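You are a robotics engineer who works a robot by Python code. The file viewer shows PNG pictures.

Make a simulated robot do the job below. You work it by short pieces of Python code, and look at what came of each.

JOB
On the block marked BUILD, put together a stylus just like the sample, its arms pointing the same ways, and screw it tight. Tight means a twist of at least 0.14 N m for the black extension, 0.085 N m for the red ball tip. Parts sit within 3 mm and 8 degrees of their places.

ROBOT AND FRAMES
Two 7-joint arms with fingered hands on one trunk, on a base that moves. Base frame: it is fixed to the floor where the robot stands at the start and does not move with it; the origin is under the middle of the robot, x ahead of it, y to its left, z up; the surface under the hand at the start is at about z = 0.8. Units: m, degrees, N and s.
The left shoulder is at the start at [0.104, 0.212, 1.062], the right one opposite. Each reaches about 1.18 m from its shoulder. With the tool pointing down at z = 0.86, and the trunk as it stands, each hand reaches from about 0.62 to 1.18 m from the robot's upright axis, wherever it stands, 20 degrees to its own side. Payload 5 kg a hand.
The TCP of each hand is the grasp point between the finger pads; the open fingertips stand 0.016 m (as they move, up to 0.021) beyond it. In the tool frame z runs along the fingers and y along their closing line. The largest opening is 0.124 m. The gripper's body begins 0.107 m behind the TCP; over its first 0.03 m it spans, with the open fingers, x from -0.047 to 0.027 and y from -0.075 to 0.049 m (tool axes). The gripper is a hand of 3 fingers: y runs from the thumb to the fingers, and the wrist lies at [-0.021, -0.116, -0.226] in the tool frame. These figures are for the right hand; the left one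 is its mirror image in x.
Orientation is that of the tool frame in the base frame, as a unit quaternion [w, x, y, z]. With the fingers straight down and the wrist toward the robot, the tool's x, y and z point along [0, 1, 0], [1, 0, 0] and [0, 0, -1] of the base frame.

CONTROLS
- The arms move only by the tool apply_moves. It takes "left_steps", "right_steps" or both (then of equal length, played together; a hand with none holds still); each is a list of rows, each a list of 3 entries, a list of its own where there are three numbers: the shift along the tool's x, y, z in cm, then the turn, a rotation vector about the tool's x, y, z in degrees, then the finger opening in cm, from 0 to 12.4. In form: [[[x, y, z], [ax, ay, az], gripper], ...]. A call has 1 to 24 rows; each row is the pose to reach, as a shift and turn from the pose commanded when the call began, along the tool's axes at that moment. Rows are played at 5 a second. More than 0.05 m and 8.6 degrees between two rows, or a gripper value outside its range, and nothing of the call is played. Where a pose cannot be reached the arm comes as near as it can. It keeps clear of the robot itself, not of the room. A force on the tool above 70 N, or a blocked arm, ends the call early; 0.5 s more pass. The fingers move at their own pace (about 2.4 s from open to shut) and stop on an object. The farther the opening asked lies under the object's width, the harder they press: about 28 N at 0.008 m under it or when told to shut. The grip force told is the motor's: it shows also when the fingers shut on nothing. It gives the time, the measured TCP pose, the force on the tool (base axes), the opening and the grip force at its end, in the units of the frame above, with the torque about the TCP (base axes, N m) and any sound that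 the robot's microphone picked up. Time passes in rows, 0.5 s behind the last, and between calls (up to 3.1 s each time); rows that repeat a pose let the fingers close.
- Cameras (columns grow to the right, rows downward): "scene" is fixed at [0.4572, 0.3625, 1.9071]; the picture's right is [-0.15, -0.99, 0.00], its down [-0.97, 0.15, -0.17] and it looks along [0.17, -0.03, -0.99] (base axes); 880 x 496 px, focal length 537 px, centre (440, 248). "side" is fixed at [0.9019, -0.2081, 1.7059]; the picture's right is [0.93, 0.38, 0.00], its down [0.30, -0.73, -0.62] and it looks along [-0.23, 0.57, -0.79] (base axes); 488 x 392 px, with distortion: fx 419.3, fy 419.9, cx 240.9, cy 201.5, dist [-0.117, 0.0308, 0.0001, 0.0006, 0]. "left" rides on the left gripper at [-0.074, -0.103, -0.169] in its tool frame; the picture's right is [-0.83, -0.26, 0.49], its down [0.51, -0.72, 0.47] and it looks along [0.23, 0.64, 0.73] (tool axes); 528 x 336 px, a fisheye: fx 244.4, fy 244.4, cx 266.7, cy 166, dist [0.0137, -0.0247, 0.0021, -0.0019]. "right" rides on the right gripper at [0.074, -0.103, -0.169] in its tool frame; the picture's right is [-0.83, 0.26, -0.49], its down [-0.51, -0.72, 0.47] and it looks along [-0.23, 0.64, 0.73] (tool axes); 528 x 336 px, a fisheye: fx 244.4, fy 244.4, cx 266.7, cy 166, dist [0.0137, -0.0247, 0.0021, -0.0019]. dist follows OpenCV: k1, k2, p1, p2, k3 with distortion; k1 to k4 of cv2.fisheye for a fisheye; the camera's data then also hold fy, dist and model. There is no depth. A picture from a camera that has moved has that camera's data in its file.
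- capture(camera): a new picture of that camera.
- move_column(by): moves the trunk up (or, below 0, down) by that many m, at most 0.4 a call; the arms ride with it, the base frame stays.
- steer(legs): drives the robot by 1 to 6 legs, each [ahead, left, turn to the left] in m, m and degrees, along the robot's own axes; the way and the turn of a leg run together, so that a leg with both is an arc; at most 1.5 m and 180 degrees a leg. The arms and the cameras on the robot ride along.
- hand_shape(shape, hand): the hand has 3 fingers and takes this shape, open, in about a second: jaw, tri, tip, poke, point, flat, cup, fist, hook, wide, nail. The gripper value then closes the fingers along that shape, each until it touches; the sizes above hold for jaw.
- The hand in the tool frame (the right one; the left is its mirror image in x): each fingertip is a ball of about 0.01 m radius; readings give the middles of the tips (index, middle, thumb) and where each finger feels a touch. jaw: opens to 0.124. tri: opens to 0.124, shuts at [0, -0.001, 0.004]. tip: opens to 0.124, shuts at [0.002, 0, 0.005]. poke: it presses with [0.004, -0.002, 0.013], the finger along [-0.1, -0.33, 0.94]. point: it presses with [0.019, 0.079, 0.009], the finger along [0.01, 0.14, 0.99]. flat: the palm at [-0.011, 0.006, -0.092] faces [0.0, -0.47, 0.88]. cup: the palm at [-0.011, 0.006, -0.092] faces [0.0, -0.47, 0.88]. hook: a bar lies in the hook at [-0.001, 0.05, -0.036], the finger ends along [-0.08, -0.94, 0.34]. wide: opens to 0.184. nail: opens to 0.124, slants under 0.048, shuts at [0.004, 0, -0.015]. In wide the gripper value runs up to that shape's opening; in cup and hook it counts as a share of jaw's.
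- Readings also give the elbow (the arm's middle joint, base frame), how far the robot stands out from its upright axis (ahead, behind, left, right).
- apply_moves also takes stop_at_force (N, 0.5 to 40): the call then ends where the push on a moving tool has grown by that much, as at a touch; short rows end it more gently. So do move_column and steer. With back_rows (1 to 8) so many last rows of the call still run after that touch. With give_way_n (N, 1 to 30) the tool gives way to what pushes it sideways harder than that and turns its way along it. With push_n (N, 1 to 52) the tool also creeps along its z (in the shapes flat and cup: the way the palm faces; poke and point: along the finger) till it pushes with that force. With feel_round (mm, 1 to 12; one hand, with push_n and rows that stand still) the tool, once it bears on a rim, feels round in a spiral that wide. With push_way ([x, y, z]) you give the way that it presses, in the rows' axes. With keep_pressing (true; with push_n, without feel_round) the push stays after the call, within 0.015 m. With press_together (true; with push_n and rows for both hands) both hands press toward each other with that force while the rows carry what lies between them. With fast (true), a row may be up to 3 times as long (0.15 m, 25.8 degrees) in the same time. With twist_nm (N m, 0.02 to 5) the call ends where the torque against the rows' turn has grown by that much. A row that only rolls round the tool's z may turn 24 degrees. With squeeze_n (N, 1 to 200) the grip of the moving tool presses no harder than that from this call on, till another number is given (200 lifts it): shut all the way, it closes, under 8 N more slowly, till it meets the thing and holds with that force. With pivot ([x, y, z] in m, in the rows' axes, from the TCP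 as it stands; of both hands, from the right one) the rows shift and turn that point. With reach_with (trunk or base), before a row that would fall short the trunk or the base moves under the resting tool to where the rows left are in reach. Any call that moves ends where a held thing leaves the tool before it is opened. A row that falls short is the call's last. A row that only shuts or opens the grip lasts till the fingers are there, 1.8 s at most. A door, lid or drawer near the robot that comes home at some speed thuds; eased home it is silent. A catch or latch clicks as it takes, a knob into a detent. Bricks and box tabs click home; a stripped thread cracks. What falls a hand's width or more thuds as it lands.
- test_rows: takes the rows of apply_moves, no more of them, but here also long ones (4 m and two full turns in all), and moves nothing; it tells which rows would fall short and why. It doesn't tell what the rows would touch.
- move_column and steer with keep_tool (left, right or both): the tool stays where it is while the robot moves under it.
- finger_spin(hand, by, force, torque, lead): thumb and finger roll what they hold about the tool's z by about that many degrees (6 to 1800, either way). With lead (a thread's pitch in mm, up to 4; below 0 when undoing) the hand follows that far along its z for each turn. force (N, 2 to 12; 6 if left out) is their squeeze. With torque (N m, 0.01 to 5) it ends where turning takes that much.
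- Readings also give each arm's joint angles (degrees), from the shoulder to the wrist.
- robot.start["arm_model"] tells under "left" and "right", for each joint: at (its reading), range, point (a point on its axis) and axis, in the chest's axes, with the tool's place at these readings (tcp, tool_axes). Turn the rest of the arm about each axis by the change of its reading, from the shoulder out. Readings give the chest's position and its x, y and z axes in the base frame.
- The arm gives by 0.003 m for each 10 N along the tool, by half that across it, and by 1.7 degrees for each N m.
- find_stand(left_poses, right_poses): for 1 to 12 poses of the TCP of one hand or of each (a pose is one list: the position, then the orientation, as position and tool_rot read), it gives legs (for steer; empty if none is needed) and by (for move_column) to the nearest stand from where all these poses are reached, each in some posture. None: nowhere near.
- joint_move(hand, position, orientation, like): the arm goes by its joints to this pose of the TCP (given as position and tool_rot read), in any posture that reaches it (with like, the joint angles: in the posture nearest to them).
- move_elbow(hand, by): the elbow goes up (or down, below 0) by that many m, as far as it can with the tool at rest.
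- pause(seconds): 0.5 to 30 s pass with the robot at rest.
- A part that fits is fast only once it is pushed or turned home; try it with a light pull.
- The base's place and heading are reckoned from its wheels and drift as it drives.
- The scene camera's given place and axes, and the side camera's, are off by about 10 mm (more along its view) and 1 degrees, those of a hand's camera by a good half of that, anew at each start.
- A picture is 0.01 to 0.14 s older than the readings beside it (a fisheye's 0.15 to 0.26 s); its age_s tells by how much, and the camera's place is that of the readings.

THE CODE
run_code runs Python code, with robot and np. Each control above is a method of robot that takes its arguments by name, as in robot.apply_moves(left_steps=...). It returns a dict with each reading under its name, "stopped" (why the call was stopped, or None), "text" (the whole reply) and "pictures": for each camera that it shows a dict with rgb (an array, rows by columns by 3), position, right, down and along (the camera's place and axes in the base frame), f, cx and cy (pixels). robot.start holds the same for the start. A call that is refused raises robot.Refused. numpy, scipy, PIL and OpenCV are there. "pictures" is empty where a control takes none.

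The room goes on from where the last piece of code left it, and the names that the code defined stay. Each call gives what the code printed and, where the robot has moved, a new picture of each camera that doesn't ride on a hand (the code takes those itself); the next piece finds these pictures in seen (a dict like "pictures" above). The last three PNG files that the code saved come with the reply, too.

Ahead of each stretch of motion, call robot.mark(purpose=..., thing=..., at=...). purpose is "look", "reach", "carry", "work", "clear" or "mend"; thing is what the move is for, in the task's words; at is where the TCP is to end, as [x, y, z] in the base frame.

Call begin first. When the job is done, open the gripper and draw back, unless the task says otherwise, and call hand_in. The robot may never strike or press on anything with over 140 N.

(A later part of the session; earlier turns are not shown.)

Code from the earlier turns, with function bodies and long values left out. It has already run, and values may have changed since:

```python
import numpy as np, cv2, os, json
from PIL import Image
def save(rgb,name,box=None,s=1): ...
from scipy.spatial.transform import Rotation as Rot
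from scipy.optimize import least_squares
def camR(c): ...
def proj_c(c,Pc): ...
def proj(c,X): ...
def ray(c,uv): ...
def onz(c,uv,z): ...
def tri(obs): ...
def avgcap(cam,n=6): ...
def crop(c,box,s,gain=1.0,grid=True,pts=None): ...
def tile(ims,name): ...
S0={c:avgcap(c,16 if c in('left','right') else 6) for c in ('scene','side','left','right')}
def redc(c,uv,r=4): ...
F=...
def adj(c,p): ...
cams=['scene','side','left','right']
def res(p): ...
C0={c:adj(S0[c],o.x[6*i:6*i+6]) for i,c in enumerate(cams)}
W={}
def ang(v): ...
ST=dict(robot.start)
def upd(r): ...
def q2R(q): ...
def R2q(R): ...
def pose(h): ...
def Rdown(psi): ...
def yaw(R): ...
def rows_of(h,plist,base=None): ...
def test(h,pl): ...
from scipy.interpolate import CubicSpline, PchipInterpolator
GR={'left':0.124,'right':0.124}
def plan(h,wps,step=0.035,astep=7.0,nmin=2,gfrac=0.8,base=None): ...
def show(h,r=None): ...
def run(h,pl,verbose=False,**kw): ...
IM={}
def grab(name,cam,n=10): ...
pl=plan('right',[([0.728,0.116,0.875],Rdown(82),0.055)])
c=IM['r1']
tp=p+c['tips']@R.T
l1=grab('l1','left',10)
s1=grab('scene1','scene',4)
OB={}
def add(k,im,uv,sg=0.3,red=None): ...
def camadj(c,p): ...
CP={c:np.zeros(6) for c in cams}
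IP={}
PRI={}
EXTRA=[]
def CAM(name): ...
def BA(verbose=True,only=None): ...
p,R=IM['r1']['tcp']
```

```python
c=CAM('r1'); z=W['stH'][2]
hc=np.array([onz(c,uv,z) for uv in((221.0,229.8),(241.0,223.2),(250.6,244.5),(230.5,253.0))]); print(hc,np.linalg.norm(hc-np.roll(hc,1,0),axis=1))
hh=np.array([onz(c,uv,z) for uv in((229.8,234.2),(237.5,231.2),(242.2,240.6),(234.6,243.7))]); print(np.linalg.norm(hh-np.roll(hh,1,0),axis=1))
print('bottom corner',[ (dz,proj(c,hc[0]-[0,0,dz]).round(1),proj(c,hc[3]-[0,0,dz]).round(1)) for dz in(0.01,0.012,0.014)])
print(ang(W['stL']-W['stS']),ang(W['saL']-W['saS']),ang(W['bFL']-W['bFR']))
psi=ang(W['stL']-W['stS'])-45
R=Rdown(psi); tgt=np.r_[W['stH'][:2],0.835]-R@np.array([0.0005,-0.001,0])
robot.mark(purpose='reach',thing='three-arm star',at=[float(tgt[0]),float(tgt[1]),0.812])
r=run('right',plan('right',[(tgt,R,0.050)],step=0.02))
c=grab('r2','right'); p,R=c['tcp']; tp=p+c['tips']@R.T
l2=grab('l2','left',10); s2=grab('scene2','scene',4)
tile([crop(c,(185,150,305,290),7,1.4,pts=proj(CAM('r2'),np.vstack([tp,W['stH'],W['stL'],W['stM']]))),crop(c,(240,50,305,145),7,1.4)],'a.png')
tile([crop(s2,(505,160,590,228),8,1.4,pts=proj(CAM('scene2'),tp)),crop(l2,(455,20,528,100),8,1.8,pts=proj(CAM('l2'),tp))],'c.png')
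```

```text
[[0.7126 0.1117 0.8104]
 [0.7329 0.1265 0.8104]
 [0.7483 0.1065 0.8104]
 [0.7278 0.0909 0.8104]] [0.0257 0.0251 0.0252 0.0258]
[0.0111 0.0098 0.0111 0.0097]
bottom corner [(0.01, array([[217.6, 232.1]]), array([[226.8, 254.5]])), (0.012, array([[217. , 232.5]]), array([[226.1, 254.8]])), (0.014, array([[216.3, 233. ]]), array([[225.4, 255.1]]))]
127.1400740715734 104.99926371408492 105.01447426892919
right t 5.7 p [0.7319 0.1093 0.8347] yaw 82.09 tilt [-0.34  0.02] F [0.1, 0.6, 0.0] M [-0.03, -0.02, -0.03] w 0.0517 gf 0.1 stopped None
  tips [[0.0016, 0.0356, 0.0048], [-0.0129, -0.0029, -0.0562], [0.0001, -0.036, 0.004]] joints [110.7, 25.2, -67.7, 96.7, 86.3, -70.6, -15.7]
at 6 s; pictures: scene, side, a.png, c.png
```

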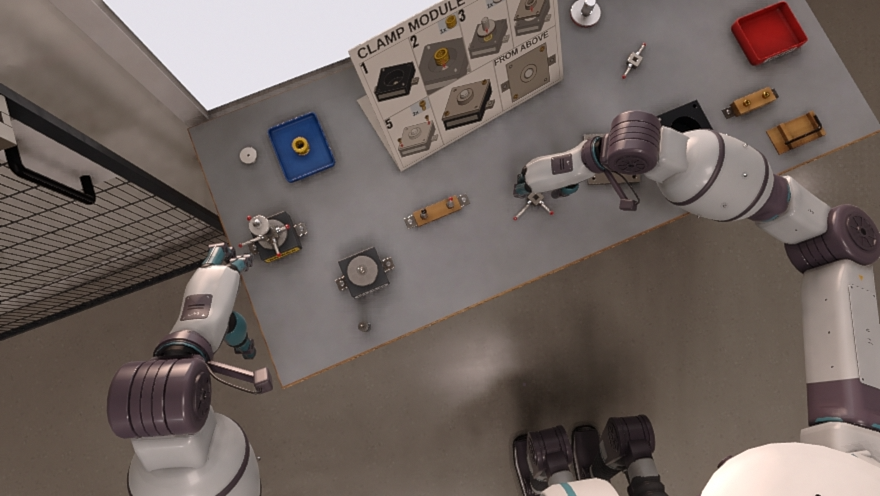

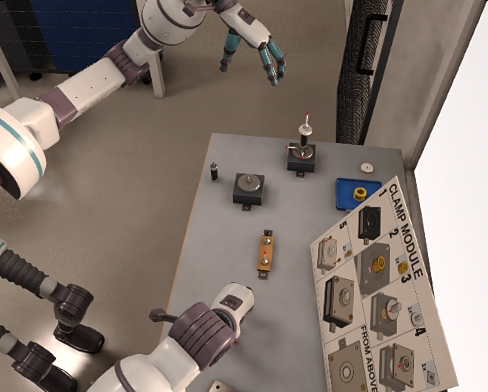

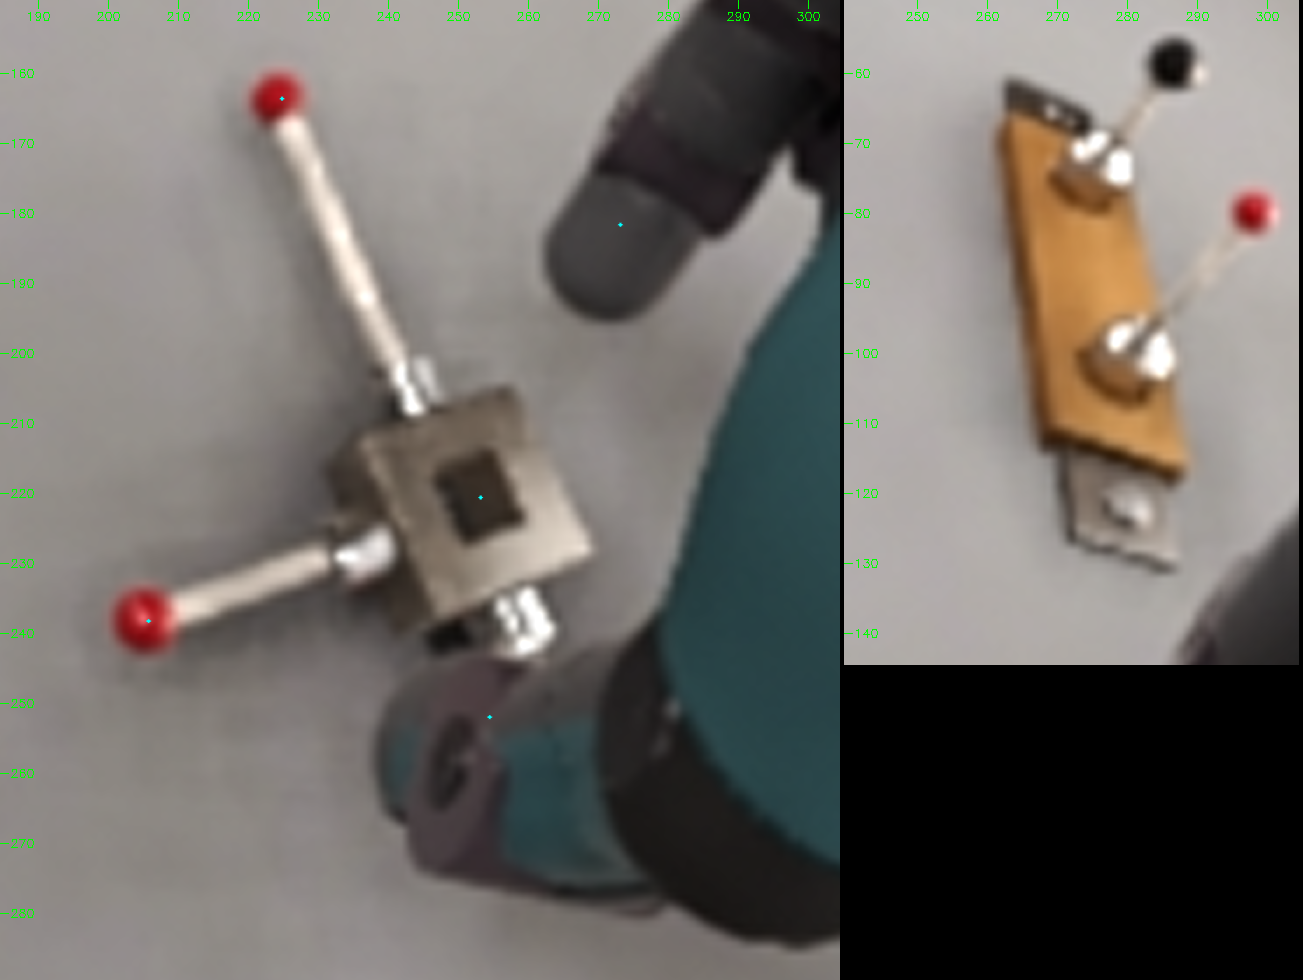

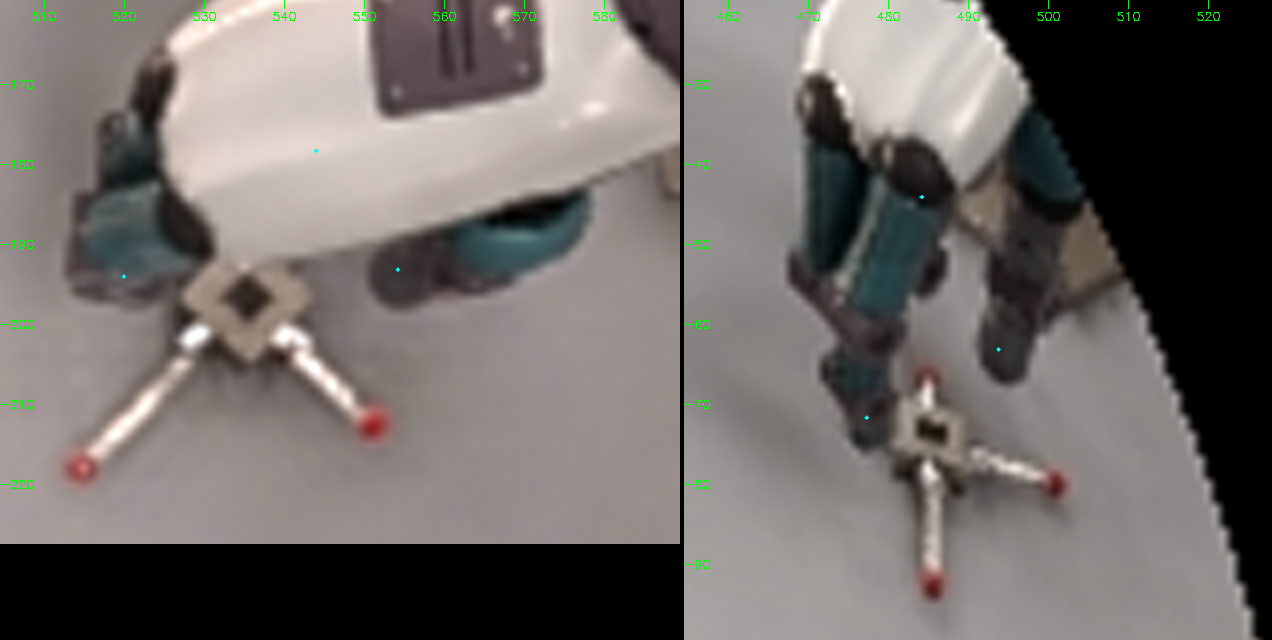

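```python
add('stL','r2',(224.2,163.5),red=5.5); add('stM','r2',(205.0,238.3),red=6); add('stH','r2',(253.0,220.5))
add('tipB','r2',(297.7,79.9),red=4.5); add('blkB','r2',(286.6,58.7),0.4)
add('rI2','r2',(271.5,186.4),0.4); add('rI2','l2',(477.6,72.3),0.6); add('rT2','scene2',(554.6,194.0),0.5); add('rT2','l2',(494.6,64.2),0.7)
def tipprior(k,im,j,sg=0.002):
    p,R=IM[im]['tcp']; PRI[k]=(p+R@IM[im]['tips'][j],np.ones(3)*sg)
tipprior('rI1','r1',0,0.004); tipprior('rI2','r2',0,0.004); tipprior('rT1','r1',2,0.004); tipprior('rT2','r2',2,0.004)
BA(only=['stL','stM','stS','stH','tipB','plate','rI1','rI2','rT1','rT2'])
for n in '12':
    p,R=IM['r'+n]['tcp']
    print('index vis in tool',R.T@(W['rI'+n]-p),IM['r'+n]['tips'][0]); print('thumb',R.T@(W['rT'+n]-p),IM['r'+n]['tips'][2])
print('star in tool',R.T@(W['stH']-p))
print(IP)
# mount, from start data
for h,i in(('left','left0'),('right','right0'),('right','r1'),('right','r2')):
    p,R=IM[i]['tcp']; print(R.T@(IM[i]['position']-p),(R.T@camR(IM[i])).ravel())
```

```text
scene [-6.9 -0.  -6.2] [ 0.28  0.71 -0.76] sd [4.7 4.5 3.8]
side [-3.8  0.3  0.8] [ 0.38 -0.87  0.22] sd [4.6 4.9 3.4]
left [ 2.7 -7.2 -2.6] [-0.3  -0.44 -0.24] sd [2.5 2.9 2.4]
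right [ 1.1 -0.3  3.1] [-0.72  1.52  0.19] sd [1.8 1.6 1.7]
stL [0.6915 0.1596 0.8073] sd [0.9 0.9 2.2] {}
stM [0.6925 0.0808 0.8072] sd [1.  0.8 2.2] {'right0': [0.1, -0.4], 'r1': [-0.4, -0.1]}
stS [0.7512 0.081  0.8072] sd [1.  1.  2.2] {}
stH [0.7303 0.1093 0.8127] sd [0.9 0.9 2.3] {}
tipB [0.7393 0.2916 0.8564] sd [1.1 1.2 2.1] {}
plate [0.6198 0.4876 0.848 ] sd [1.8 1.7 2.4] {}
rI1 [0.7335 0.1472 0.8689] sd [1.2 1.4 2.2] {}
rT1 [0.7222 0.0774 0.8716] sd [1.5 1.6 2.8] {}
rI2 [0.7364 0.1419 0.8281] sd [1.2 1.3 2.3] {}
rT2 [0.7255 0.0728 0.8305] sd [1.5 1.6 2.9] {}
cost 25.649994023722194 120
index vis in tool [-0.0013  0.0314  0.0061] [0.0016 0.0356 0.0048]
thumb [ 0.0003 -0.0393  0.0034] [-0.0004 -0.0379  0.0039]
index vis in tool [0.     0.033  0.0066] [0.0016 0.0356 0.0048]
thumb [ 0.0013 -0.037   0.0043] [ 0.0001 -0.036   0.004 ]
star in tool [ 0.0015 -0.0002  0.022 ]
{'l1': array([-0., -0.,  0.,  0., -0., -0.]), 'left0': array([ 0.    , -0.    , -0.    , -0.0002, -0.    ,  0.    ]), 'r1': array([-0.    , -0.0001,  0.    , -0.0004,  0.0003,  0.001 ]), 'right0': array([-0.    ,  0.    , -0.    ,  0.0002, -0.0003, -0.0006]), 'l2': array([-0.    , -0.    ,  0.    ,  0.    , -0.0001, -0.0001]), 'r2': array([ 0.0001,  0.    ,  0.    ,  0.    ,  0.0002, -0.0002])}
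[-0.0723 -0.1031 -0.1689] [-0.8318  0.5056  0.2292 -0.2628 -0.7223  0.6397  0.4889  0.4719  0.7337]
[ 0.0718 -0.102  -0.1698] [-0.8306 -0.5063 -0.2318  0.261  -0.7217  0.6412 -0.4919  0.4721  0.7316]
[ 0.073  -0.1039 -0.1683] [-0.8303 -0.5071 -0.2311  0.2627 -0.7219  0.6402 -0.4915  0.4708  0.7327]
[ 0.0751 -0.1038 -0.1686] [-0.8297 -0.5075 -0.2324  0.2621 -0.7219  0.6405 -0.4928  0.4705  0.732 ]
at 6 s; pictures: none, as the robot has not moved
```

```python
print(r['pictures'].keys())
for k,v in r['pictures'].items(): print(k,v['position'],v['right'],v['along'])
q=robot.capture(camera='right'); print(q['text'],q['taken']); v=q['pictures']['right']; print(v['position'],v['right'],v['along'])
print(r['text'])
for i in('left0','l1','l2'): print(IM[i]['position'],IM[i]['tcp'][0],IM[i]['along'])
t=robot.test_rows(right_steps=[[[0,0,0],[0,0,0],5.0]]); print(t)
```

```text
dict_keys([])
taken 
[0.6442 0.0168 1.0038] [0.8608 0.1452 0.4877] [ 0.3139  0.6027 -0.7336]
clock: 5.7
left_position: [0.5567, 0.6495, 1.0777]
left_tool_rot: [0.0, 0.707, 0.707, 0.001]
left_ft_force: [-0.6, -0.6, -0.3]
left_moment: [-0.02, 0.0, -0.03]
left_gripper_width: 0.1233
left_finger_force: 0.1
left_shape: jaw
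left_fingertips: [[-0.0089, 0.0718, 0.0041], [0.0152, 0.0712, 0.0051], [-0.0003, -0.0718, 0.0018]]
left_joint angles: [38.3, 78.0, 44.0, 104.8, 82.4, -99.4, 6.4]
left_elbow: [0.1321, 0.6865, 0.9863]
right_position: [0.7319, 0.1093, 0.8347]
right_tool_rot: [-0.003, 0.069, 0.998, 0.0]
right_ft_force: [0.1, 0.6, 0.0]
right_moment: [-0.03, -0.02, -0.03]
right_gripper_width: 0.0517
right_finger_force: 0.1
right_shape: tip
right_fingertips: [[0.0016, 0.0356, 0.0048], [-0.0129, -0.0029, -0.0562], [0.0001, -0.036, 0.004]]
right_joint angles: [110.7, 25.2, -67.7, 96.7, 86.3, -70.6, -15.7]
right_elbow: [0.5366, -0.3867, 0.9439]
right joints allow a turn about the tool's z of: [180.0, -160.0]
trunk travel left (down, up): [-0.25, 0.313]
robot x, y, heading: [-0.0006, 0.0001, 0.5]
stands out: [0.794, 0.3, 0.774, 0.473]
chest position: [0.0876, -0.0003, 1.0715]
chest axes: [[0.794, 0.0, -0.6079], [0.0, 1.0, -0.0001], [0.6079, 0.0001, 0.794]]
[0.4534 0.5769 1.2464] [0.5567 0.6494 1.0777] [ 0.6407  0.2302 -0.7324]
[0.4533 0.5769 1.2465] [0.5566 0.6494 1.0778] [ 0.6407  0.2303 -0.7324]
[0.4534 0.577  1.2464] [0.5567 0.6495 1.0777] [ 0.6407  0.2301 -0.7324]
{'stopped': None, 'text': 'every row is in reach\nright fingertips at the last pose, as now bent (base frame): [[0.735, 0.144, 0.83], [0.744, 0.104, 0.892], [0.726, 0.074, 0.831]]', 'every row is in reach': '', 'right fingertips at the last pose, as now bent (base frame)': [[0.735, 0.144, 0.83], [0.744, 0.104, 0.892], [0.726, 0.074, 0.831]], 'pictures': {}}
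at 6 s; pictures: scene, side
```

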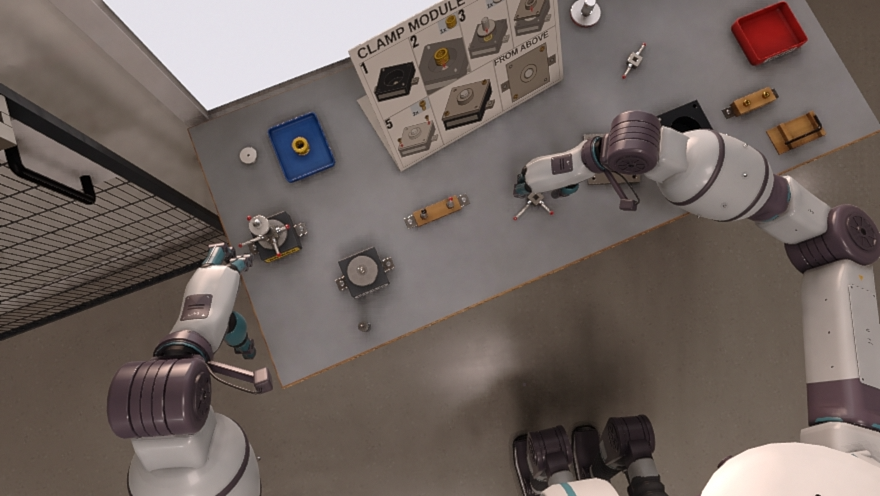

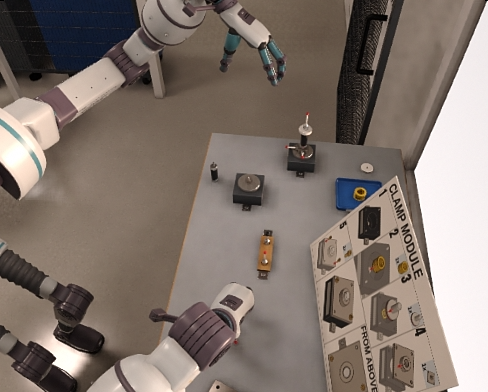

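```python
import copy
keep={i:IM[i]['position'].copy() for i in IM}
MN={'right':np.array([0.074,-0.103,-0.169]),'left':np.array([-0.074,-0.103,-0.169])}
for i in IM:
    if 'tcp' in IM[i]:
        p,R=IM[i]['tcp']; IM[i]['position']=p+R@MN[IM[i]['cam']]
BA(only=['stH']); print({k:(v[:3]*1000).round(2) for k,v in IP.items()})
for i in IM: IM[i]['position']=keep[i]
BA(only=['stH']); print({k:(v[:3]*1000).round(2) for k,v in IP.items()})
```

```text
scene [-6.1  1.  -3.2] [ 0.33  0.63 -0.78] sd [4.6 4.5 3.7]
side [-4.7 -1.   4.1] [ 0.36 -0.81  0.15] sd [4.7 4.9 3.4]
left [ 2.1 -6.2 -1.9] [-0.28 -0.54 -0.24] sd [2.4 2.8 2.4]
right [ 0.1 -1.3  3.8] [-0.73  1.72  0.06] sd [1.8 1.6 1.7]
stH [0.7302 0.111  0.8134] sd [0.9 0.9 2.2] {}
cost 28.04110129571097 120
{'l1': array([-0.,  0.,  0.]), 'left0': array([ 0.03, -0.01, -0.02]), 'r1': array([0.29, 0.24, 0.1 ]), 'right0': array([ 0.02, -0.02, -0.04]), 'l2': array([-0.01, -0.01,  0.01]), 'r2': array([-0.32, -0.22, -0.03])}
scene [-6.9 -0.  -6.2] [ 0.28  0.71 -0.76] sd [4.7 4.5 3.8]
side [-3.8  0.3  0.8] [ 0.38 -0.87  0.22] sd [4.6 4.9 3.4]
left [ 2.7 -7.2 -2.6] [-0.3  -0.44 -0.24] sd [2.5 2.9 2.4]
right [ 1.1 -0.3  3.1] [-0.72  1.52  0.19] sd [1.8 1.6 1.7]
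stH [0.7303 0.1093 0.8127] sd [0.9 0.9 2.3] {}
cost 25.64999402372193 120
{'l1': array([-0., -0.,  0.]), 'left0': array([ 0.03, -0.01, -0.02]), 'r1': array([-0.05, -0.05,  0.05]), 'right0': array([-0.03,  0.02, -0.03]), 'l2': array([-0.01, -0.01,  0.01]), 'r2': array([0.08, 0.03, 0.  ])}
at 6 s; pictures: none, as the robot has not moved
```

```python
def orth(M):
    u,s,vt=np.linalg.svd(M); return u@vt
RM={'right':orth(sum(IM[i]['tcp'][1].T@camR(IM[i]) for i in('right0','r1','r2')))}
D=np.diag([-1.,1,1]); RM['left']=D@RM['right']@D
print(RM['left'],IM['left0']['tcp'][1].T@camR(IM['left0']))
def cpose(c):
    R=camR(c)@RM[c['cam']].T; return c['position']-R@MN[c['cam']],R
def rpose(h): return np.array(ST[h+'_position'],float),q2R(ST[h+'_tool_rot'])
def pose(h):
    c=dict(robot.capture(camera=h)['pictures'][h]); c['cam']=h; return cpose(c)
for i in IM:
    if 'tcp' in IM[i]: IM[i]['tcp']=cpose(IM[i])
tipprior('rI1','r1',0,0.004); tipprior('rI2','r2',0,0.004); tipprior('rT1','r1',2,0.004); tipprior('rT2','r2',2,0.004)
def show(h,r=None):
    p,R=pose(h); pr,_=rpose(h)
    print(h,'t',ST['clock'],'p',p,'read-cam',((pr-p)*1000).round(1),'yaw %.2f'%yaw(R),'tilt',np.degrees(R[:2,2]).round(2),'F',ST[h+'_ft_force'],'M',ST[h+'_moment'],'w',ST[h+'_gripper_width'],'gf',ST[h+'_finger_force'],'stopped',ST['stopped'])
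    print('  tips',ST[h+'_fingertips'],'joints',ST[h+'_joint angles'])
def extra(r):
    std=('_position','_tool_rot','_ft_force','_moment','_gripper_width','_finger_force','_shape','_fingertips','_joint angles','_elbow')
    for l in r['text'].split('\n'):
        k=l.split(':')[0]
        if k.endswith(std) or k in('clock','trunk travel left (down, up)','robot x, y, heading','stands out','chest position','chest axes') or 'joints allow' in k: continue
        print('  >',l)
def run(h,pl,**kw):
    assert len(pl)<=24,len(pl)
    r=upd(robot.apply_moves(**{h+'_steps':rows_of(h,pl)},**kw)); GR[h]=pl[-1][2]
    show(h); extra(r); return r
p,R=pose('right'); print(p,R.T@(W['stH']-p))
Rg=Rdown(82.1); g=np.r_[W['stH'][:2],0]-Rg@np.array([0.0005,0,0])
robot.mark(purpose='reach',thing='three-arm star',at=[float(g[0]),float(g[1]),0.816])
pl=[(np.r_[g[:2],z],Rg,0.050) for z in(0.829,0.824,0.821,0.819,0.817,0.815,0.8135,0.812)]
r=run('right',pl,stop_at_force=2.5)
c=grab('r3','right'); p,R=c['tcp']; tp=p+c['tips']@R.T
tile([crop(c,(195,140,315,280),7,1.4,pts=proj(CAM('r3'),np.vstack([tp,W['stH'],W['stL'],W['stM']])))],'a.png')
```

```text
[[-0.8302  0.507   0.2318]
 [-0.2619 -0.7218  0.6406]
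 [ 0.4921  0.4711  0.7321]] [[-0.8318  0.5056  0.2292]
 [-0.2628 -0.7223  0.6397]
 [ 0.4889  0.4719  0.7337]]
[0.7308 0.1087 0.8344] [0.0005 0.0005 0.0217]
right t 7.7 p [0.7311 0.1104 0.8159] read-cam [-0.6  0.2  0.4] yaw 82.08 tilt [ 0.15 -0.05] F [0.2, 0.1, 0.3] M [-0.01, 0.02, -0.02] w 0.0517 gf 0.1 stopped stopped in row 7 (right hand): the force on the tool changed by as much as was asked; the commanded pose now lies on the row's line, as far along as the tool got
  tips [[-0.0008, 0.035, 0.0055], [-0.0129, -0.0029, -0.0562], [0.0001, -0.036, 0.004]] joints [109.4, 25.4, -68.1, 97.1, 84.7, -69.5, -16.1]
  > right_touch: [[0.0041, 0.0376, 0.0154], -, -]
  > stopped in row 7 (right hand): the force on the tool changed by as much as was asked; the commanded pose now lies on the row's line, as far along as the tool got
at 8 s; pictures: scene, side, a.png
```

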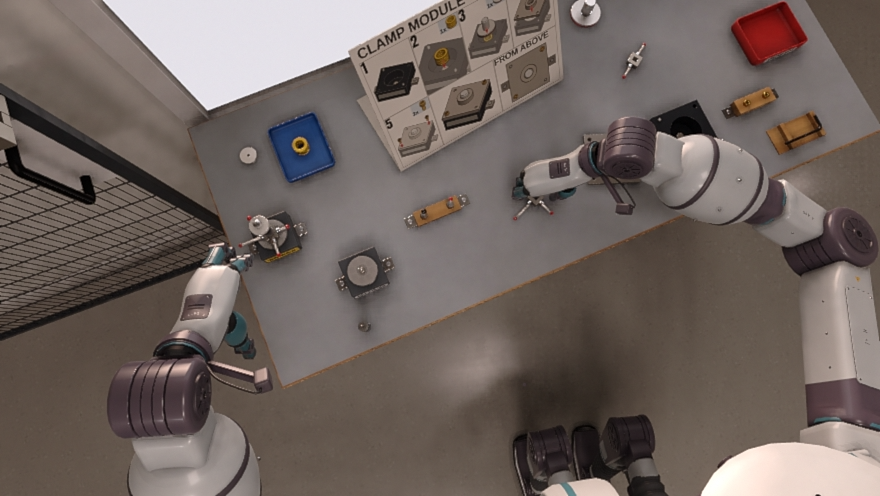

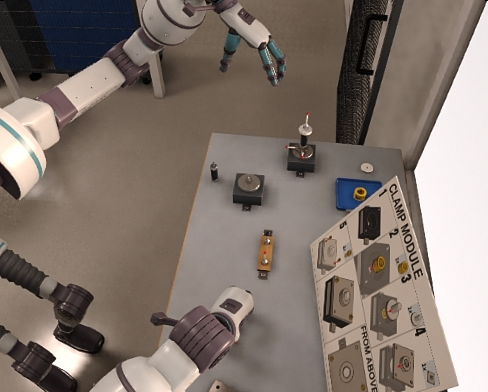

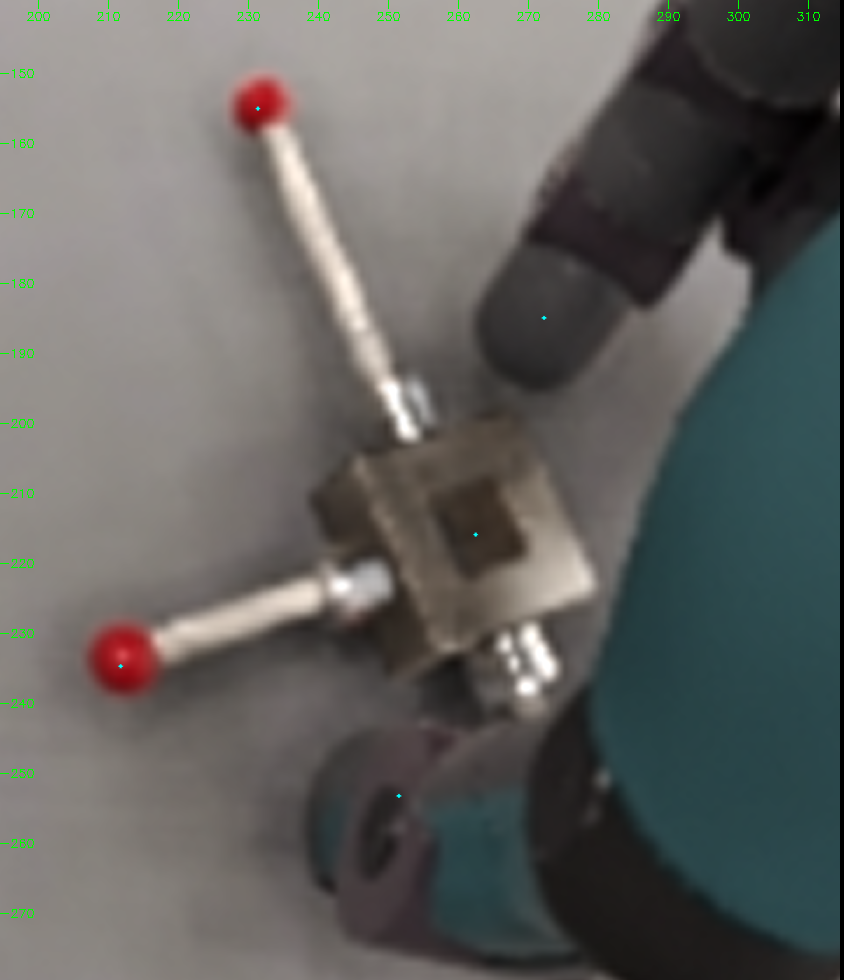

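```python
add('stL','r3',(231.8,154.4),red=5.5); add('stM','r3',(212.2,233.7),red=6.5); add('stH','r3',(263.1,215.0))
robot.mark(purpose='reach',thing='three-arm star',at=[0.731,0.110,0.8165])
r=upd(robot.apply_moves(right_steps=[[[0,0,-0.06],[0,0,0],3.8],[[0,0,-0.06],[0,0,0],0],[[0,0,-0.06],[0,0,0],0],[[0,0,-0.06],[0,0,0],0]],squeeze_n=10)); GR['right']=0
show('right'); extra(r)
c=grab('r4','right'); p,R=c['tcp']; tp=p+c['tips']@R.T
tile([crop(c,(195,140,315,280),7,1.4,pts=proj(CAM('r4'),np.vstack([tp,W['stH'],W['stL'],W['stM']])))],'a.png')
```

```text
right t 9.4 p [0.7315 0.1095 0.8171] read-cam [0.6 0.4 1. ] yaw 82.09 tilt [ 0.23 -0.03] F [0.6, -0.4, 0.2] M [-0.03, 0.01, -0.01] w 0.037 gf 10.3 stopped None
  tips [[0.0019, 0.026, 0.0039], [-0.0126, -0.0039, -0.0697], [-0.0002, -0.0262, 0.0028]] joints [109.4, 25.3, -68.1, 97.0, 84.8, -69.6, -16.0]
  > left_mean force: [0.38, 0.02, -0.1]
  > right_mean force: [-0.2, 0.08, 0.17]
  > right_touch: [[0.0036, 0.0194, 0.0034], -, [0.0018, -0.0176, 0.0041]]
at 9 s; pictures: scene, side, a.png
```

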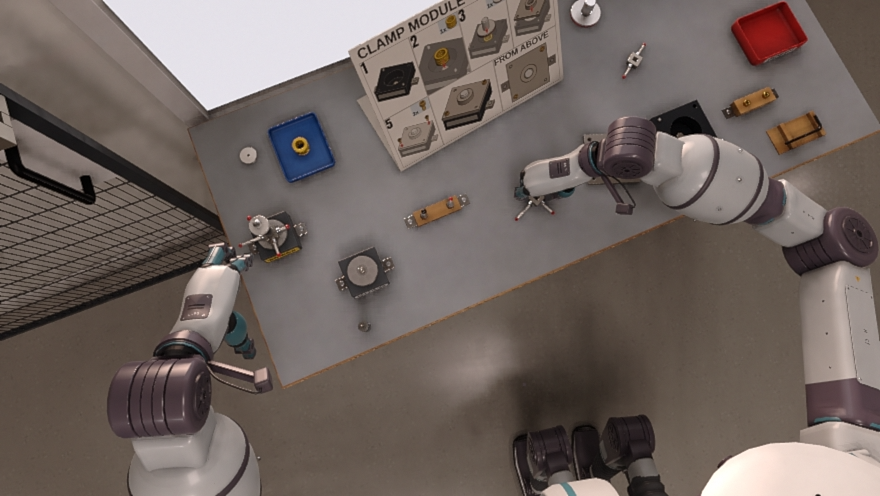

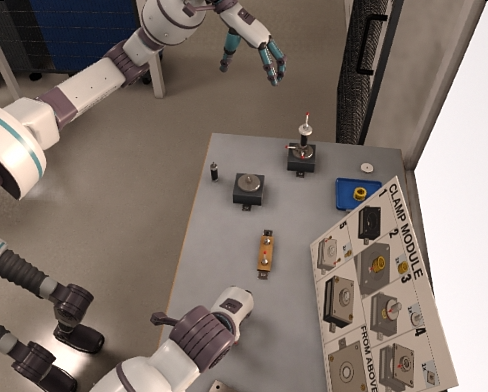

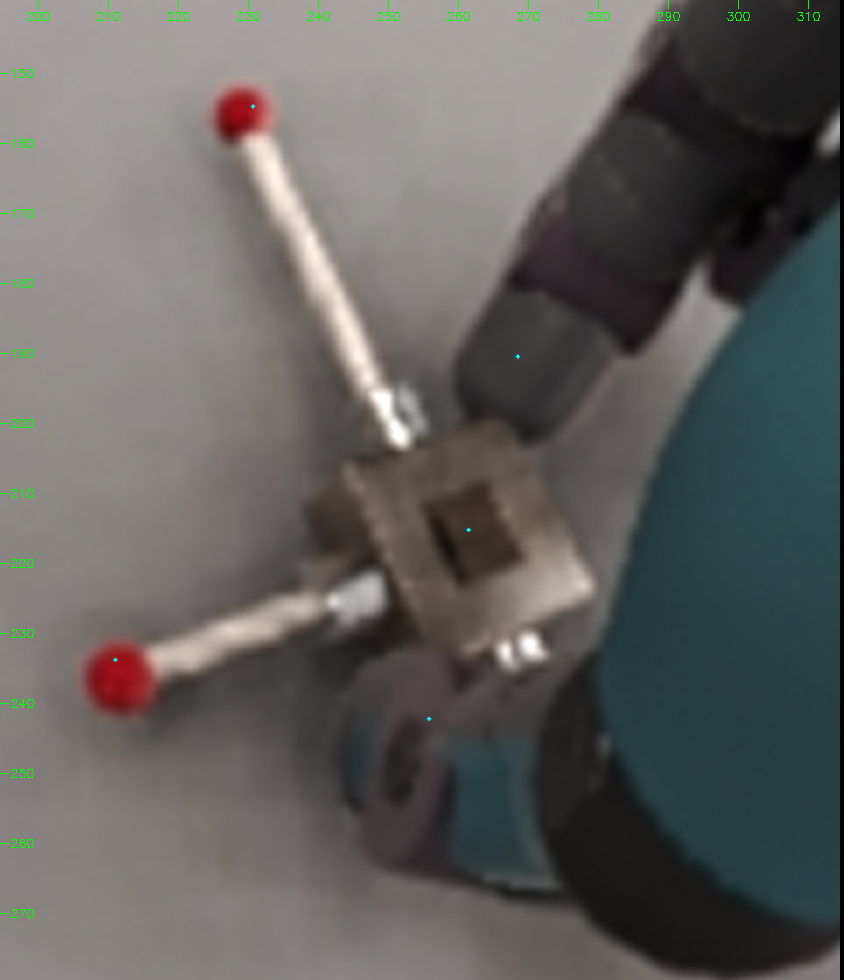

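```python
PRI['stH']=(np.array([0.73,0.109,0.8125]),np.array([1,1,0.0007]))
BA(only=['stH','plate','studT','tipB','disc','extT'])
def toolcam(h):
    c=dict(IM['r1' if h=='right' else 'left0']); c['position']=MN[h].copy(); c['right'],c['down'],c['along']=RM[h].T
    return camadj(c,CP[h])
TC=toolcam('right')
for off in([0,0,0.05],[0.02,0.02,0.05],[0.025,0.015,0.04],[0.02,0.03,0.06],[0.0,0.06,0.06],[0.01,0.02,0.07]):
    print(off,proj(TC,off).round(0),proj(TC,np.array(off)+[0,0,-0.02]).round(0))
```

```text
scene [-5.9 -0.1 -5. ] [ 0.28  0.67 -0.75] sd [4.6 4.5 3.6]
side [-4.3  1.2  1.6] [ 0.42 -0.85  0.21] sd [4.6 4.9 3.3]
left [ 3.5 -7.7 -2.4] [-0.3  -0.47 -0.2 ] sd [2.5 2.7 2.3]
right [0.6 0.4 3.6] [-0.67  1.57  0.21] sd [1.6 1.4 1.3]
stH [0.7302 0.1092 0.8125] sd [0.9 0.8 0.7] {}
tipB [0.7393 0.2912 0.8563] sd [1.1 1.1 1. ] {}
disc [0.9089 0.704  0.8072] sd [2.9 2.6 2.2] {}
plate [0.62   0.4871 0.8482] sd [1.8 1.6 1.6] {}
extT [0.51   0.4984 0.8587] sd [2.  1.9 2.7] {'scene0': [-0.4, 0.1]}
studT [0.6197 0.4867 0.8693] sd [1.9 1.8 1.8] {'scene0': [-0.4, 0.3], 'left0': [0.4, -0.1]}
cost 27.22210740059182 129
[0, 0, 0.05] [[241. 229.]] [[250. 223.]]
[0.02, 0.02, 0.05] [[230. 204.]] [[238. 196.]]
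[0.025, 0.015, 0.04] [[228. 202.]] [[236. 194.]]
[0.02, 0.03, 0.06] [[229. 199.]] [[237. 192.]]
[0.0, 0.06, 0.06] [[252. 187.]] [[261. 179.]]
[0.01, 0.02, 0.07] [[231. 214.]] [[238. 208.]]
at 9 s; pictures: none, as the robot has not moved
```

```python
p,R=pose('right'); Rb=Rdown(58.5)
hov=W['plate']-Rb@np.array([0.025,0.02,0.06])
robot.mark(purpose='carry',thing='three-arm star',at=[0.620,0.487,0.865])
pl=plan('right',[(p+[0,0,0.025],R,0),(p+[-0.008,0.03,0.075],Rdown(80),0),(hov+[0.02,-0.07,0.012],Rdown(61),0),(hov,Rb,0)],step=0.028); print(len(pl))
r=run('right',pl)
c=grab('r5','right',16); l5=grab('l5','left',16); s5=grab('scene5','scene',4); d5=grab('side5','side',4)
Image.fromarray(crop(c,(0,0,528,336),2.5,1.3)).save('b.png')
tile([crop(c,(175,140,305,280),7,1.4,pts=proj(CAM('r5'),np.vstack([W['plate'],W['studT']]))),crop(l5,(365,110,460,225),7,1.8)],'a.png')
```

```text
19
right t 13.7 p [0.6305 0.4567 0.9097] read-cam [ 0.8 -0.1 -1.7] yaw 58.41 tilt [-0.18 -0.08] F [0.4, 0.4, -0.4] M [0.01, -0.02, 0.0] w 0.0343 gf 5.0 stopped None
  tips [[0.0009, 0.025, 0.0052], [-0.0139, -0.003, -0.0696], [0.0013, -0.0279, 0.0032]] joints [133.9, -10.0, -87.1, 81.4, 74.2, -62.4, 38.4]
  > right_touch: [[0.0031, 0.0179, 0.0042], -, [0.0025, -0.0184, 0.0029]]
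at 14 s; pictures: scene, side, b.png, a.png
```

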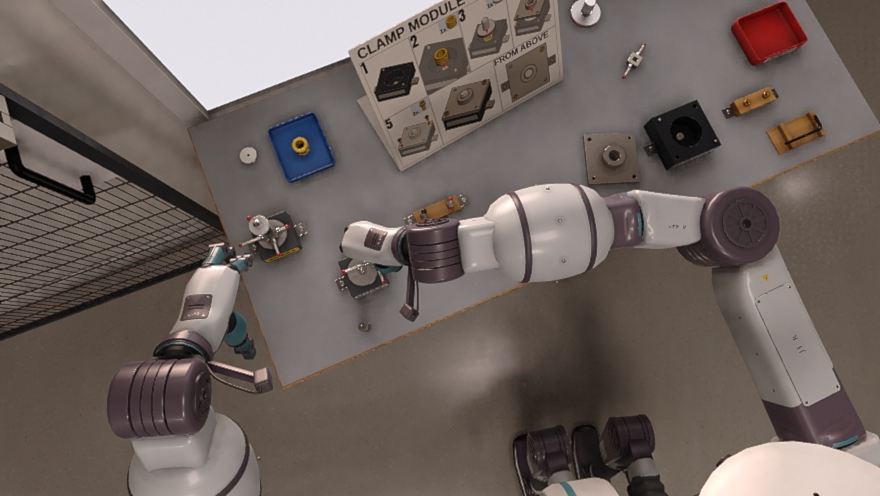

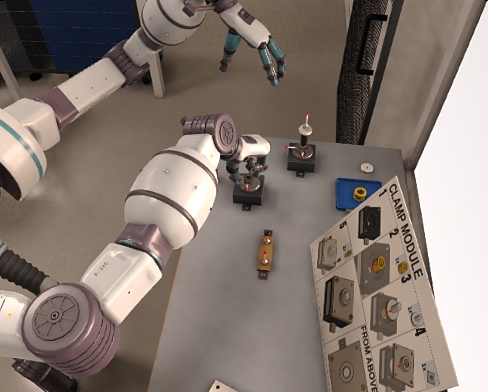

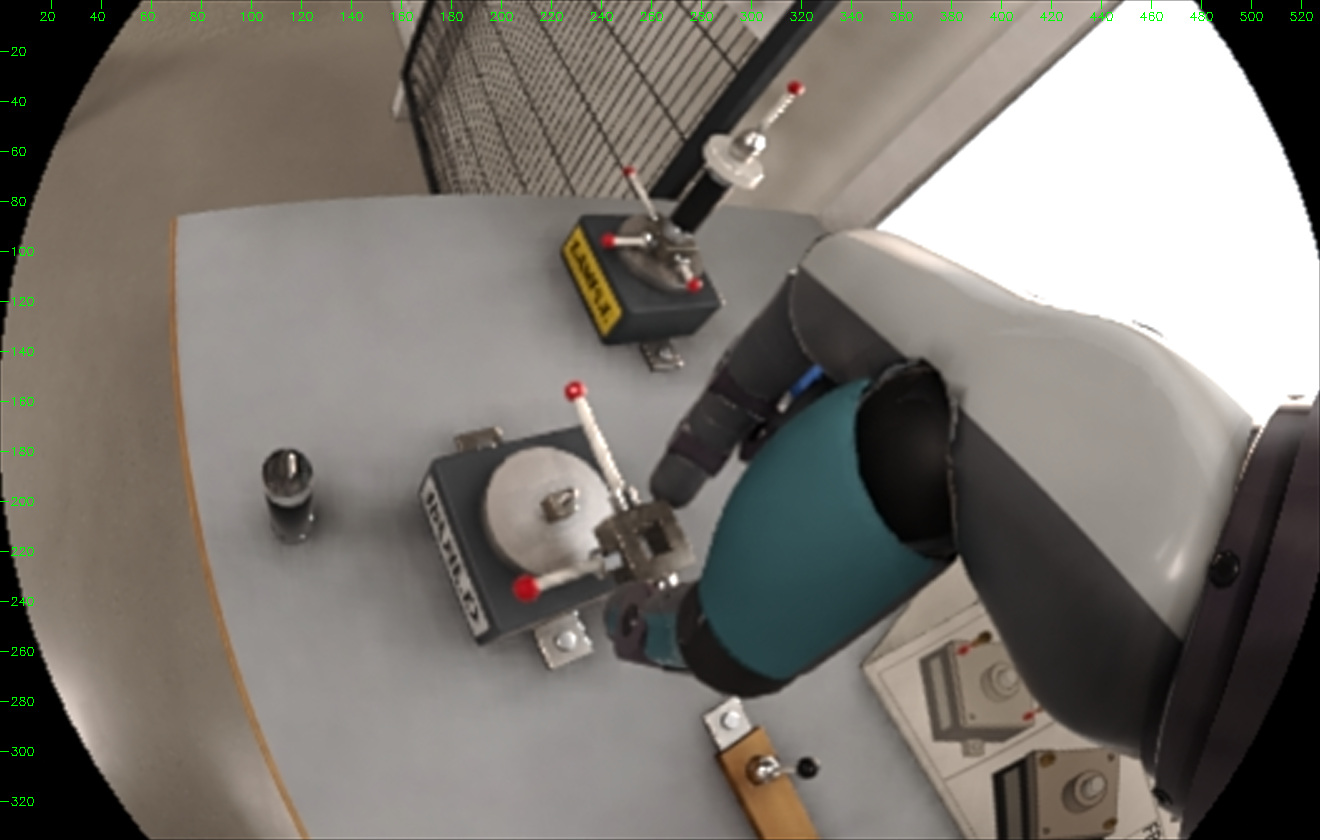

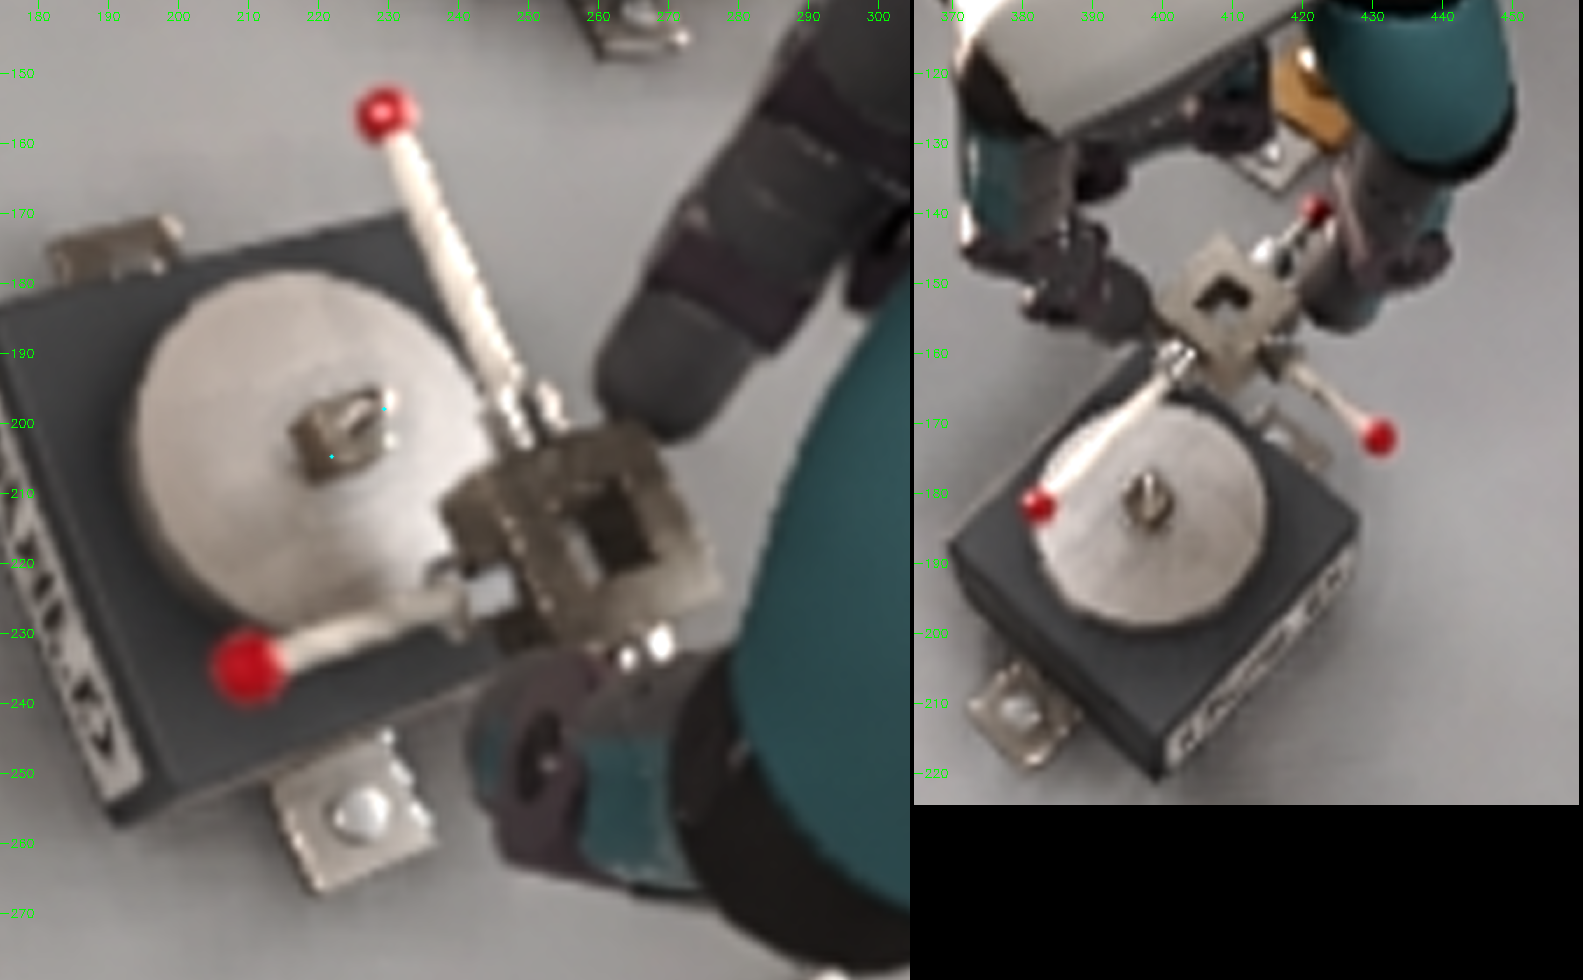

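```python
from scipy.ndimage import map_coordinates, gaussian_filter
def circfit(name,C,rad,sign=1,win=2.0,n=90,arcs=None,fixr=False,it=3):
    """fit a level circle at height C[2]; sign=+1: brighter inside"""
    c=CAM(name); g=np.asarray(IM[name]['rgb'],float).mean(2); C=np.array(C,float)
    for _ in range(it):
        th=np.linspace(0,2*np.pi,n,endpoint=False)
        if arcs is not None: th=np.radians(np.concatenate([np.arange(a,b,360/n) for a,b in arcs]))
        u=np.c_[np.cos(th),np.sin(th),0*th]; a=proj(c,C+rad*u); t=proj(c,C+rad*np.c_[np.cos(th+.01),np.sin(th+.01),0*th])-a
        nn=np.c_[t[:,1],-t[:,0]]; nn/=np.linalg.norm(nn,axis=1)[:,None]; nn*=np.sign(((a-proj(c,C))*nn).sum(1))[:,None]
        s=np.arange(-win,win+.01,.1); E=[];Wt=[]
        for ai,ni in zip(a,nn):
            f=lambda s: map_coordinates(g,[ai[1]+s*ni[1],ai[0]+s*ni[0]],order=3,prefilter=False)
            d=sign*(f(s-.5)-f(s+.5)); j=d.argmax()
            if 0<j<len(s)-1: E.append(ai+s[j]*ni); Wt.append(d[j])
        E=np.array(E); Wt=np.array(Wt); ok=Wt>0.35*np.median(Wt); E=E[ok]
        X=np.array([onz(c,e,C[2]) for e in E])
        o=least_squares(lambda p:(np.hypot(X[:,0]-p[0],X[:,1]-p[1])-(rad if fixr else p[2]))*1000,[C[0],C[1],rad],loss='cauchy',f_scale=0.25)
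        C[:2]=o.x[:2]; rad=rad if fixr else o.x[2]
    print(name,'centre',C,'r %.4f'%rad,'n',len(E),'mad %.2f'%np.median(np.abs(o.fun)),'uv',proj(c,C)[0].round(2))
    return proj(c,C)[0],rad,E
c5=onz(CAM('r5'),(219.5,204.5),W['plate'][2])
uv5,_,E5=circfit('r5',c5,0.0305,win=3); uvl,_,El=circfit('l5',W['plate'],0.0305); uvs,_,Es=circfit('scene0',W['plate'],0.0305); uvl0,_,_=circfit('left0',W['plate'],0.0305)
tile([crop(IM['r5'],(188,172,252,236),14,1.4,pts=np.vstack([E5,uv5])),crop(IM['r5'],(100,172,135,222),12,1.5)],'a.png')
tile([crop(IM['r5'],(220,25,330,150),8,1.4)],'b.png')
tile([crop(s5,(325,235,385,295),12,1.4),crop(d5,(225,150,275,205),12,1.3)],'c.png')
```

```text
r5 centre [0.6191 0.4881 0.8482] r 0.0298 n 77 mad 0.21 uv [221.03 203.88]
l5 centre [0.6204 0.487  0.8482] r 0.0299 n 86 mad 0.18 uv [398.21 182.55]
scene0 centre [0.6201 0.4872 0.8482] r 0.0301 n 90 mad 0.20 uv [361.96 270.23]
left0 centre [0.6204 0.4868 0.8482] r 0.0299 n 90 mad 0.17 uv [398.24 182.52]
at 14 s; pictures: a.png, b.png, c.png
```

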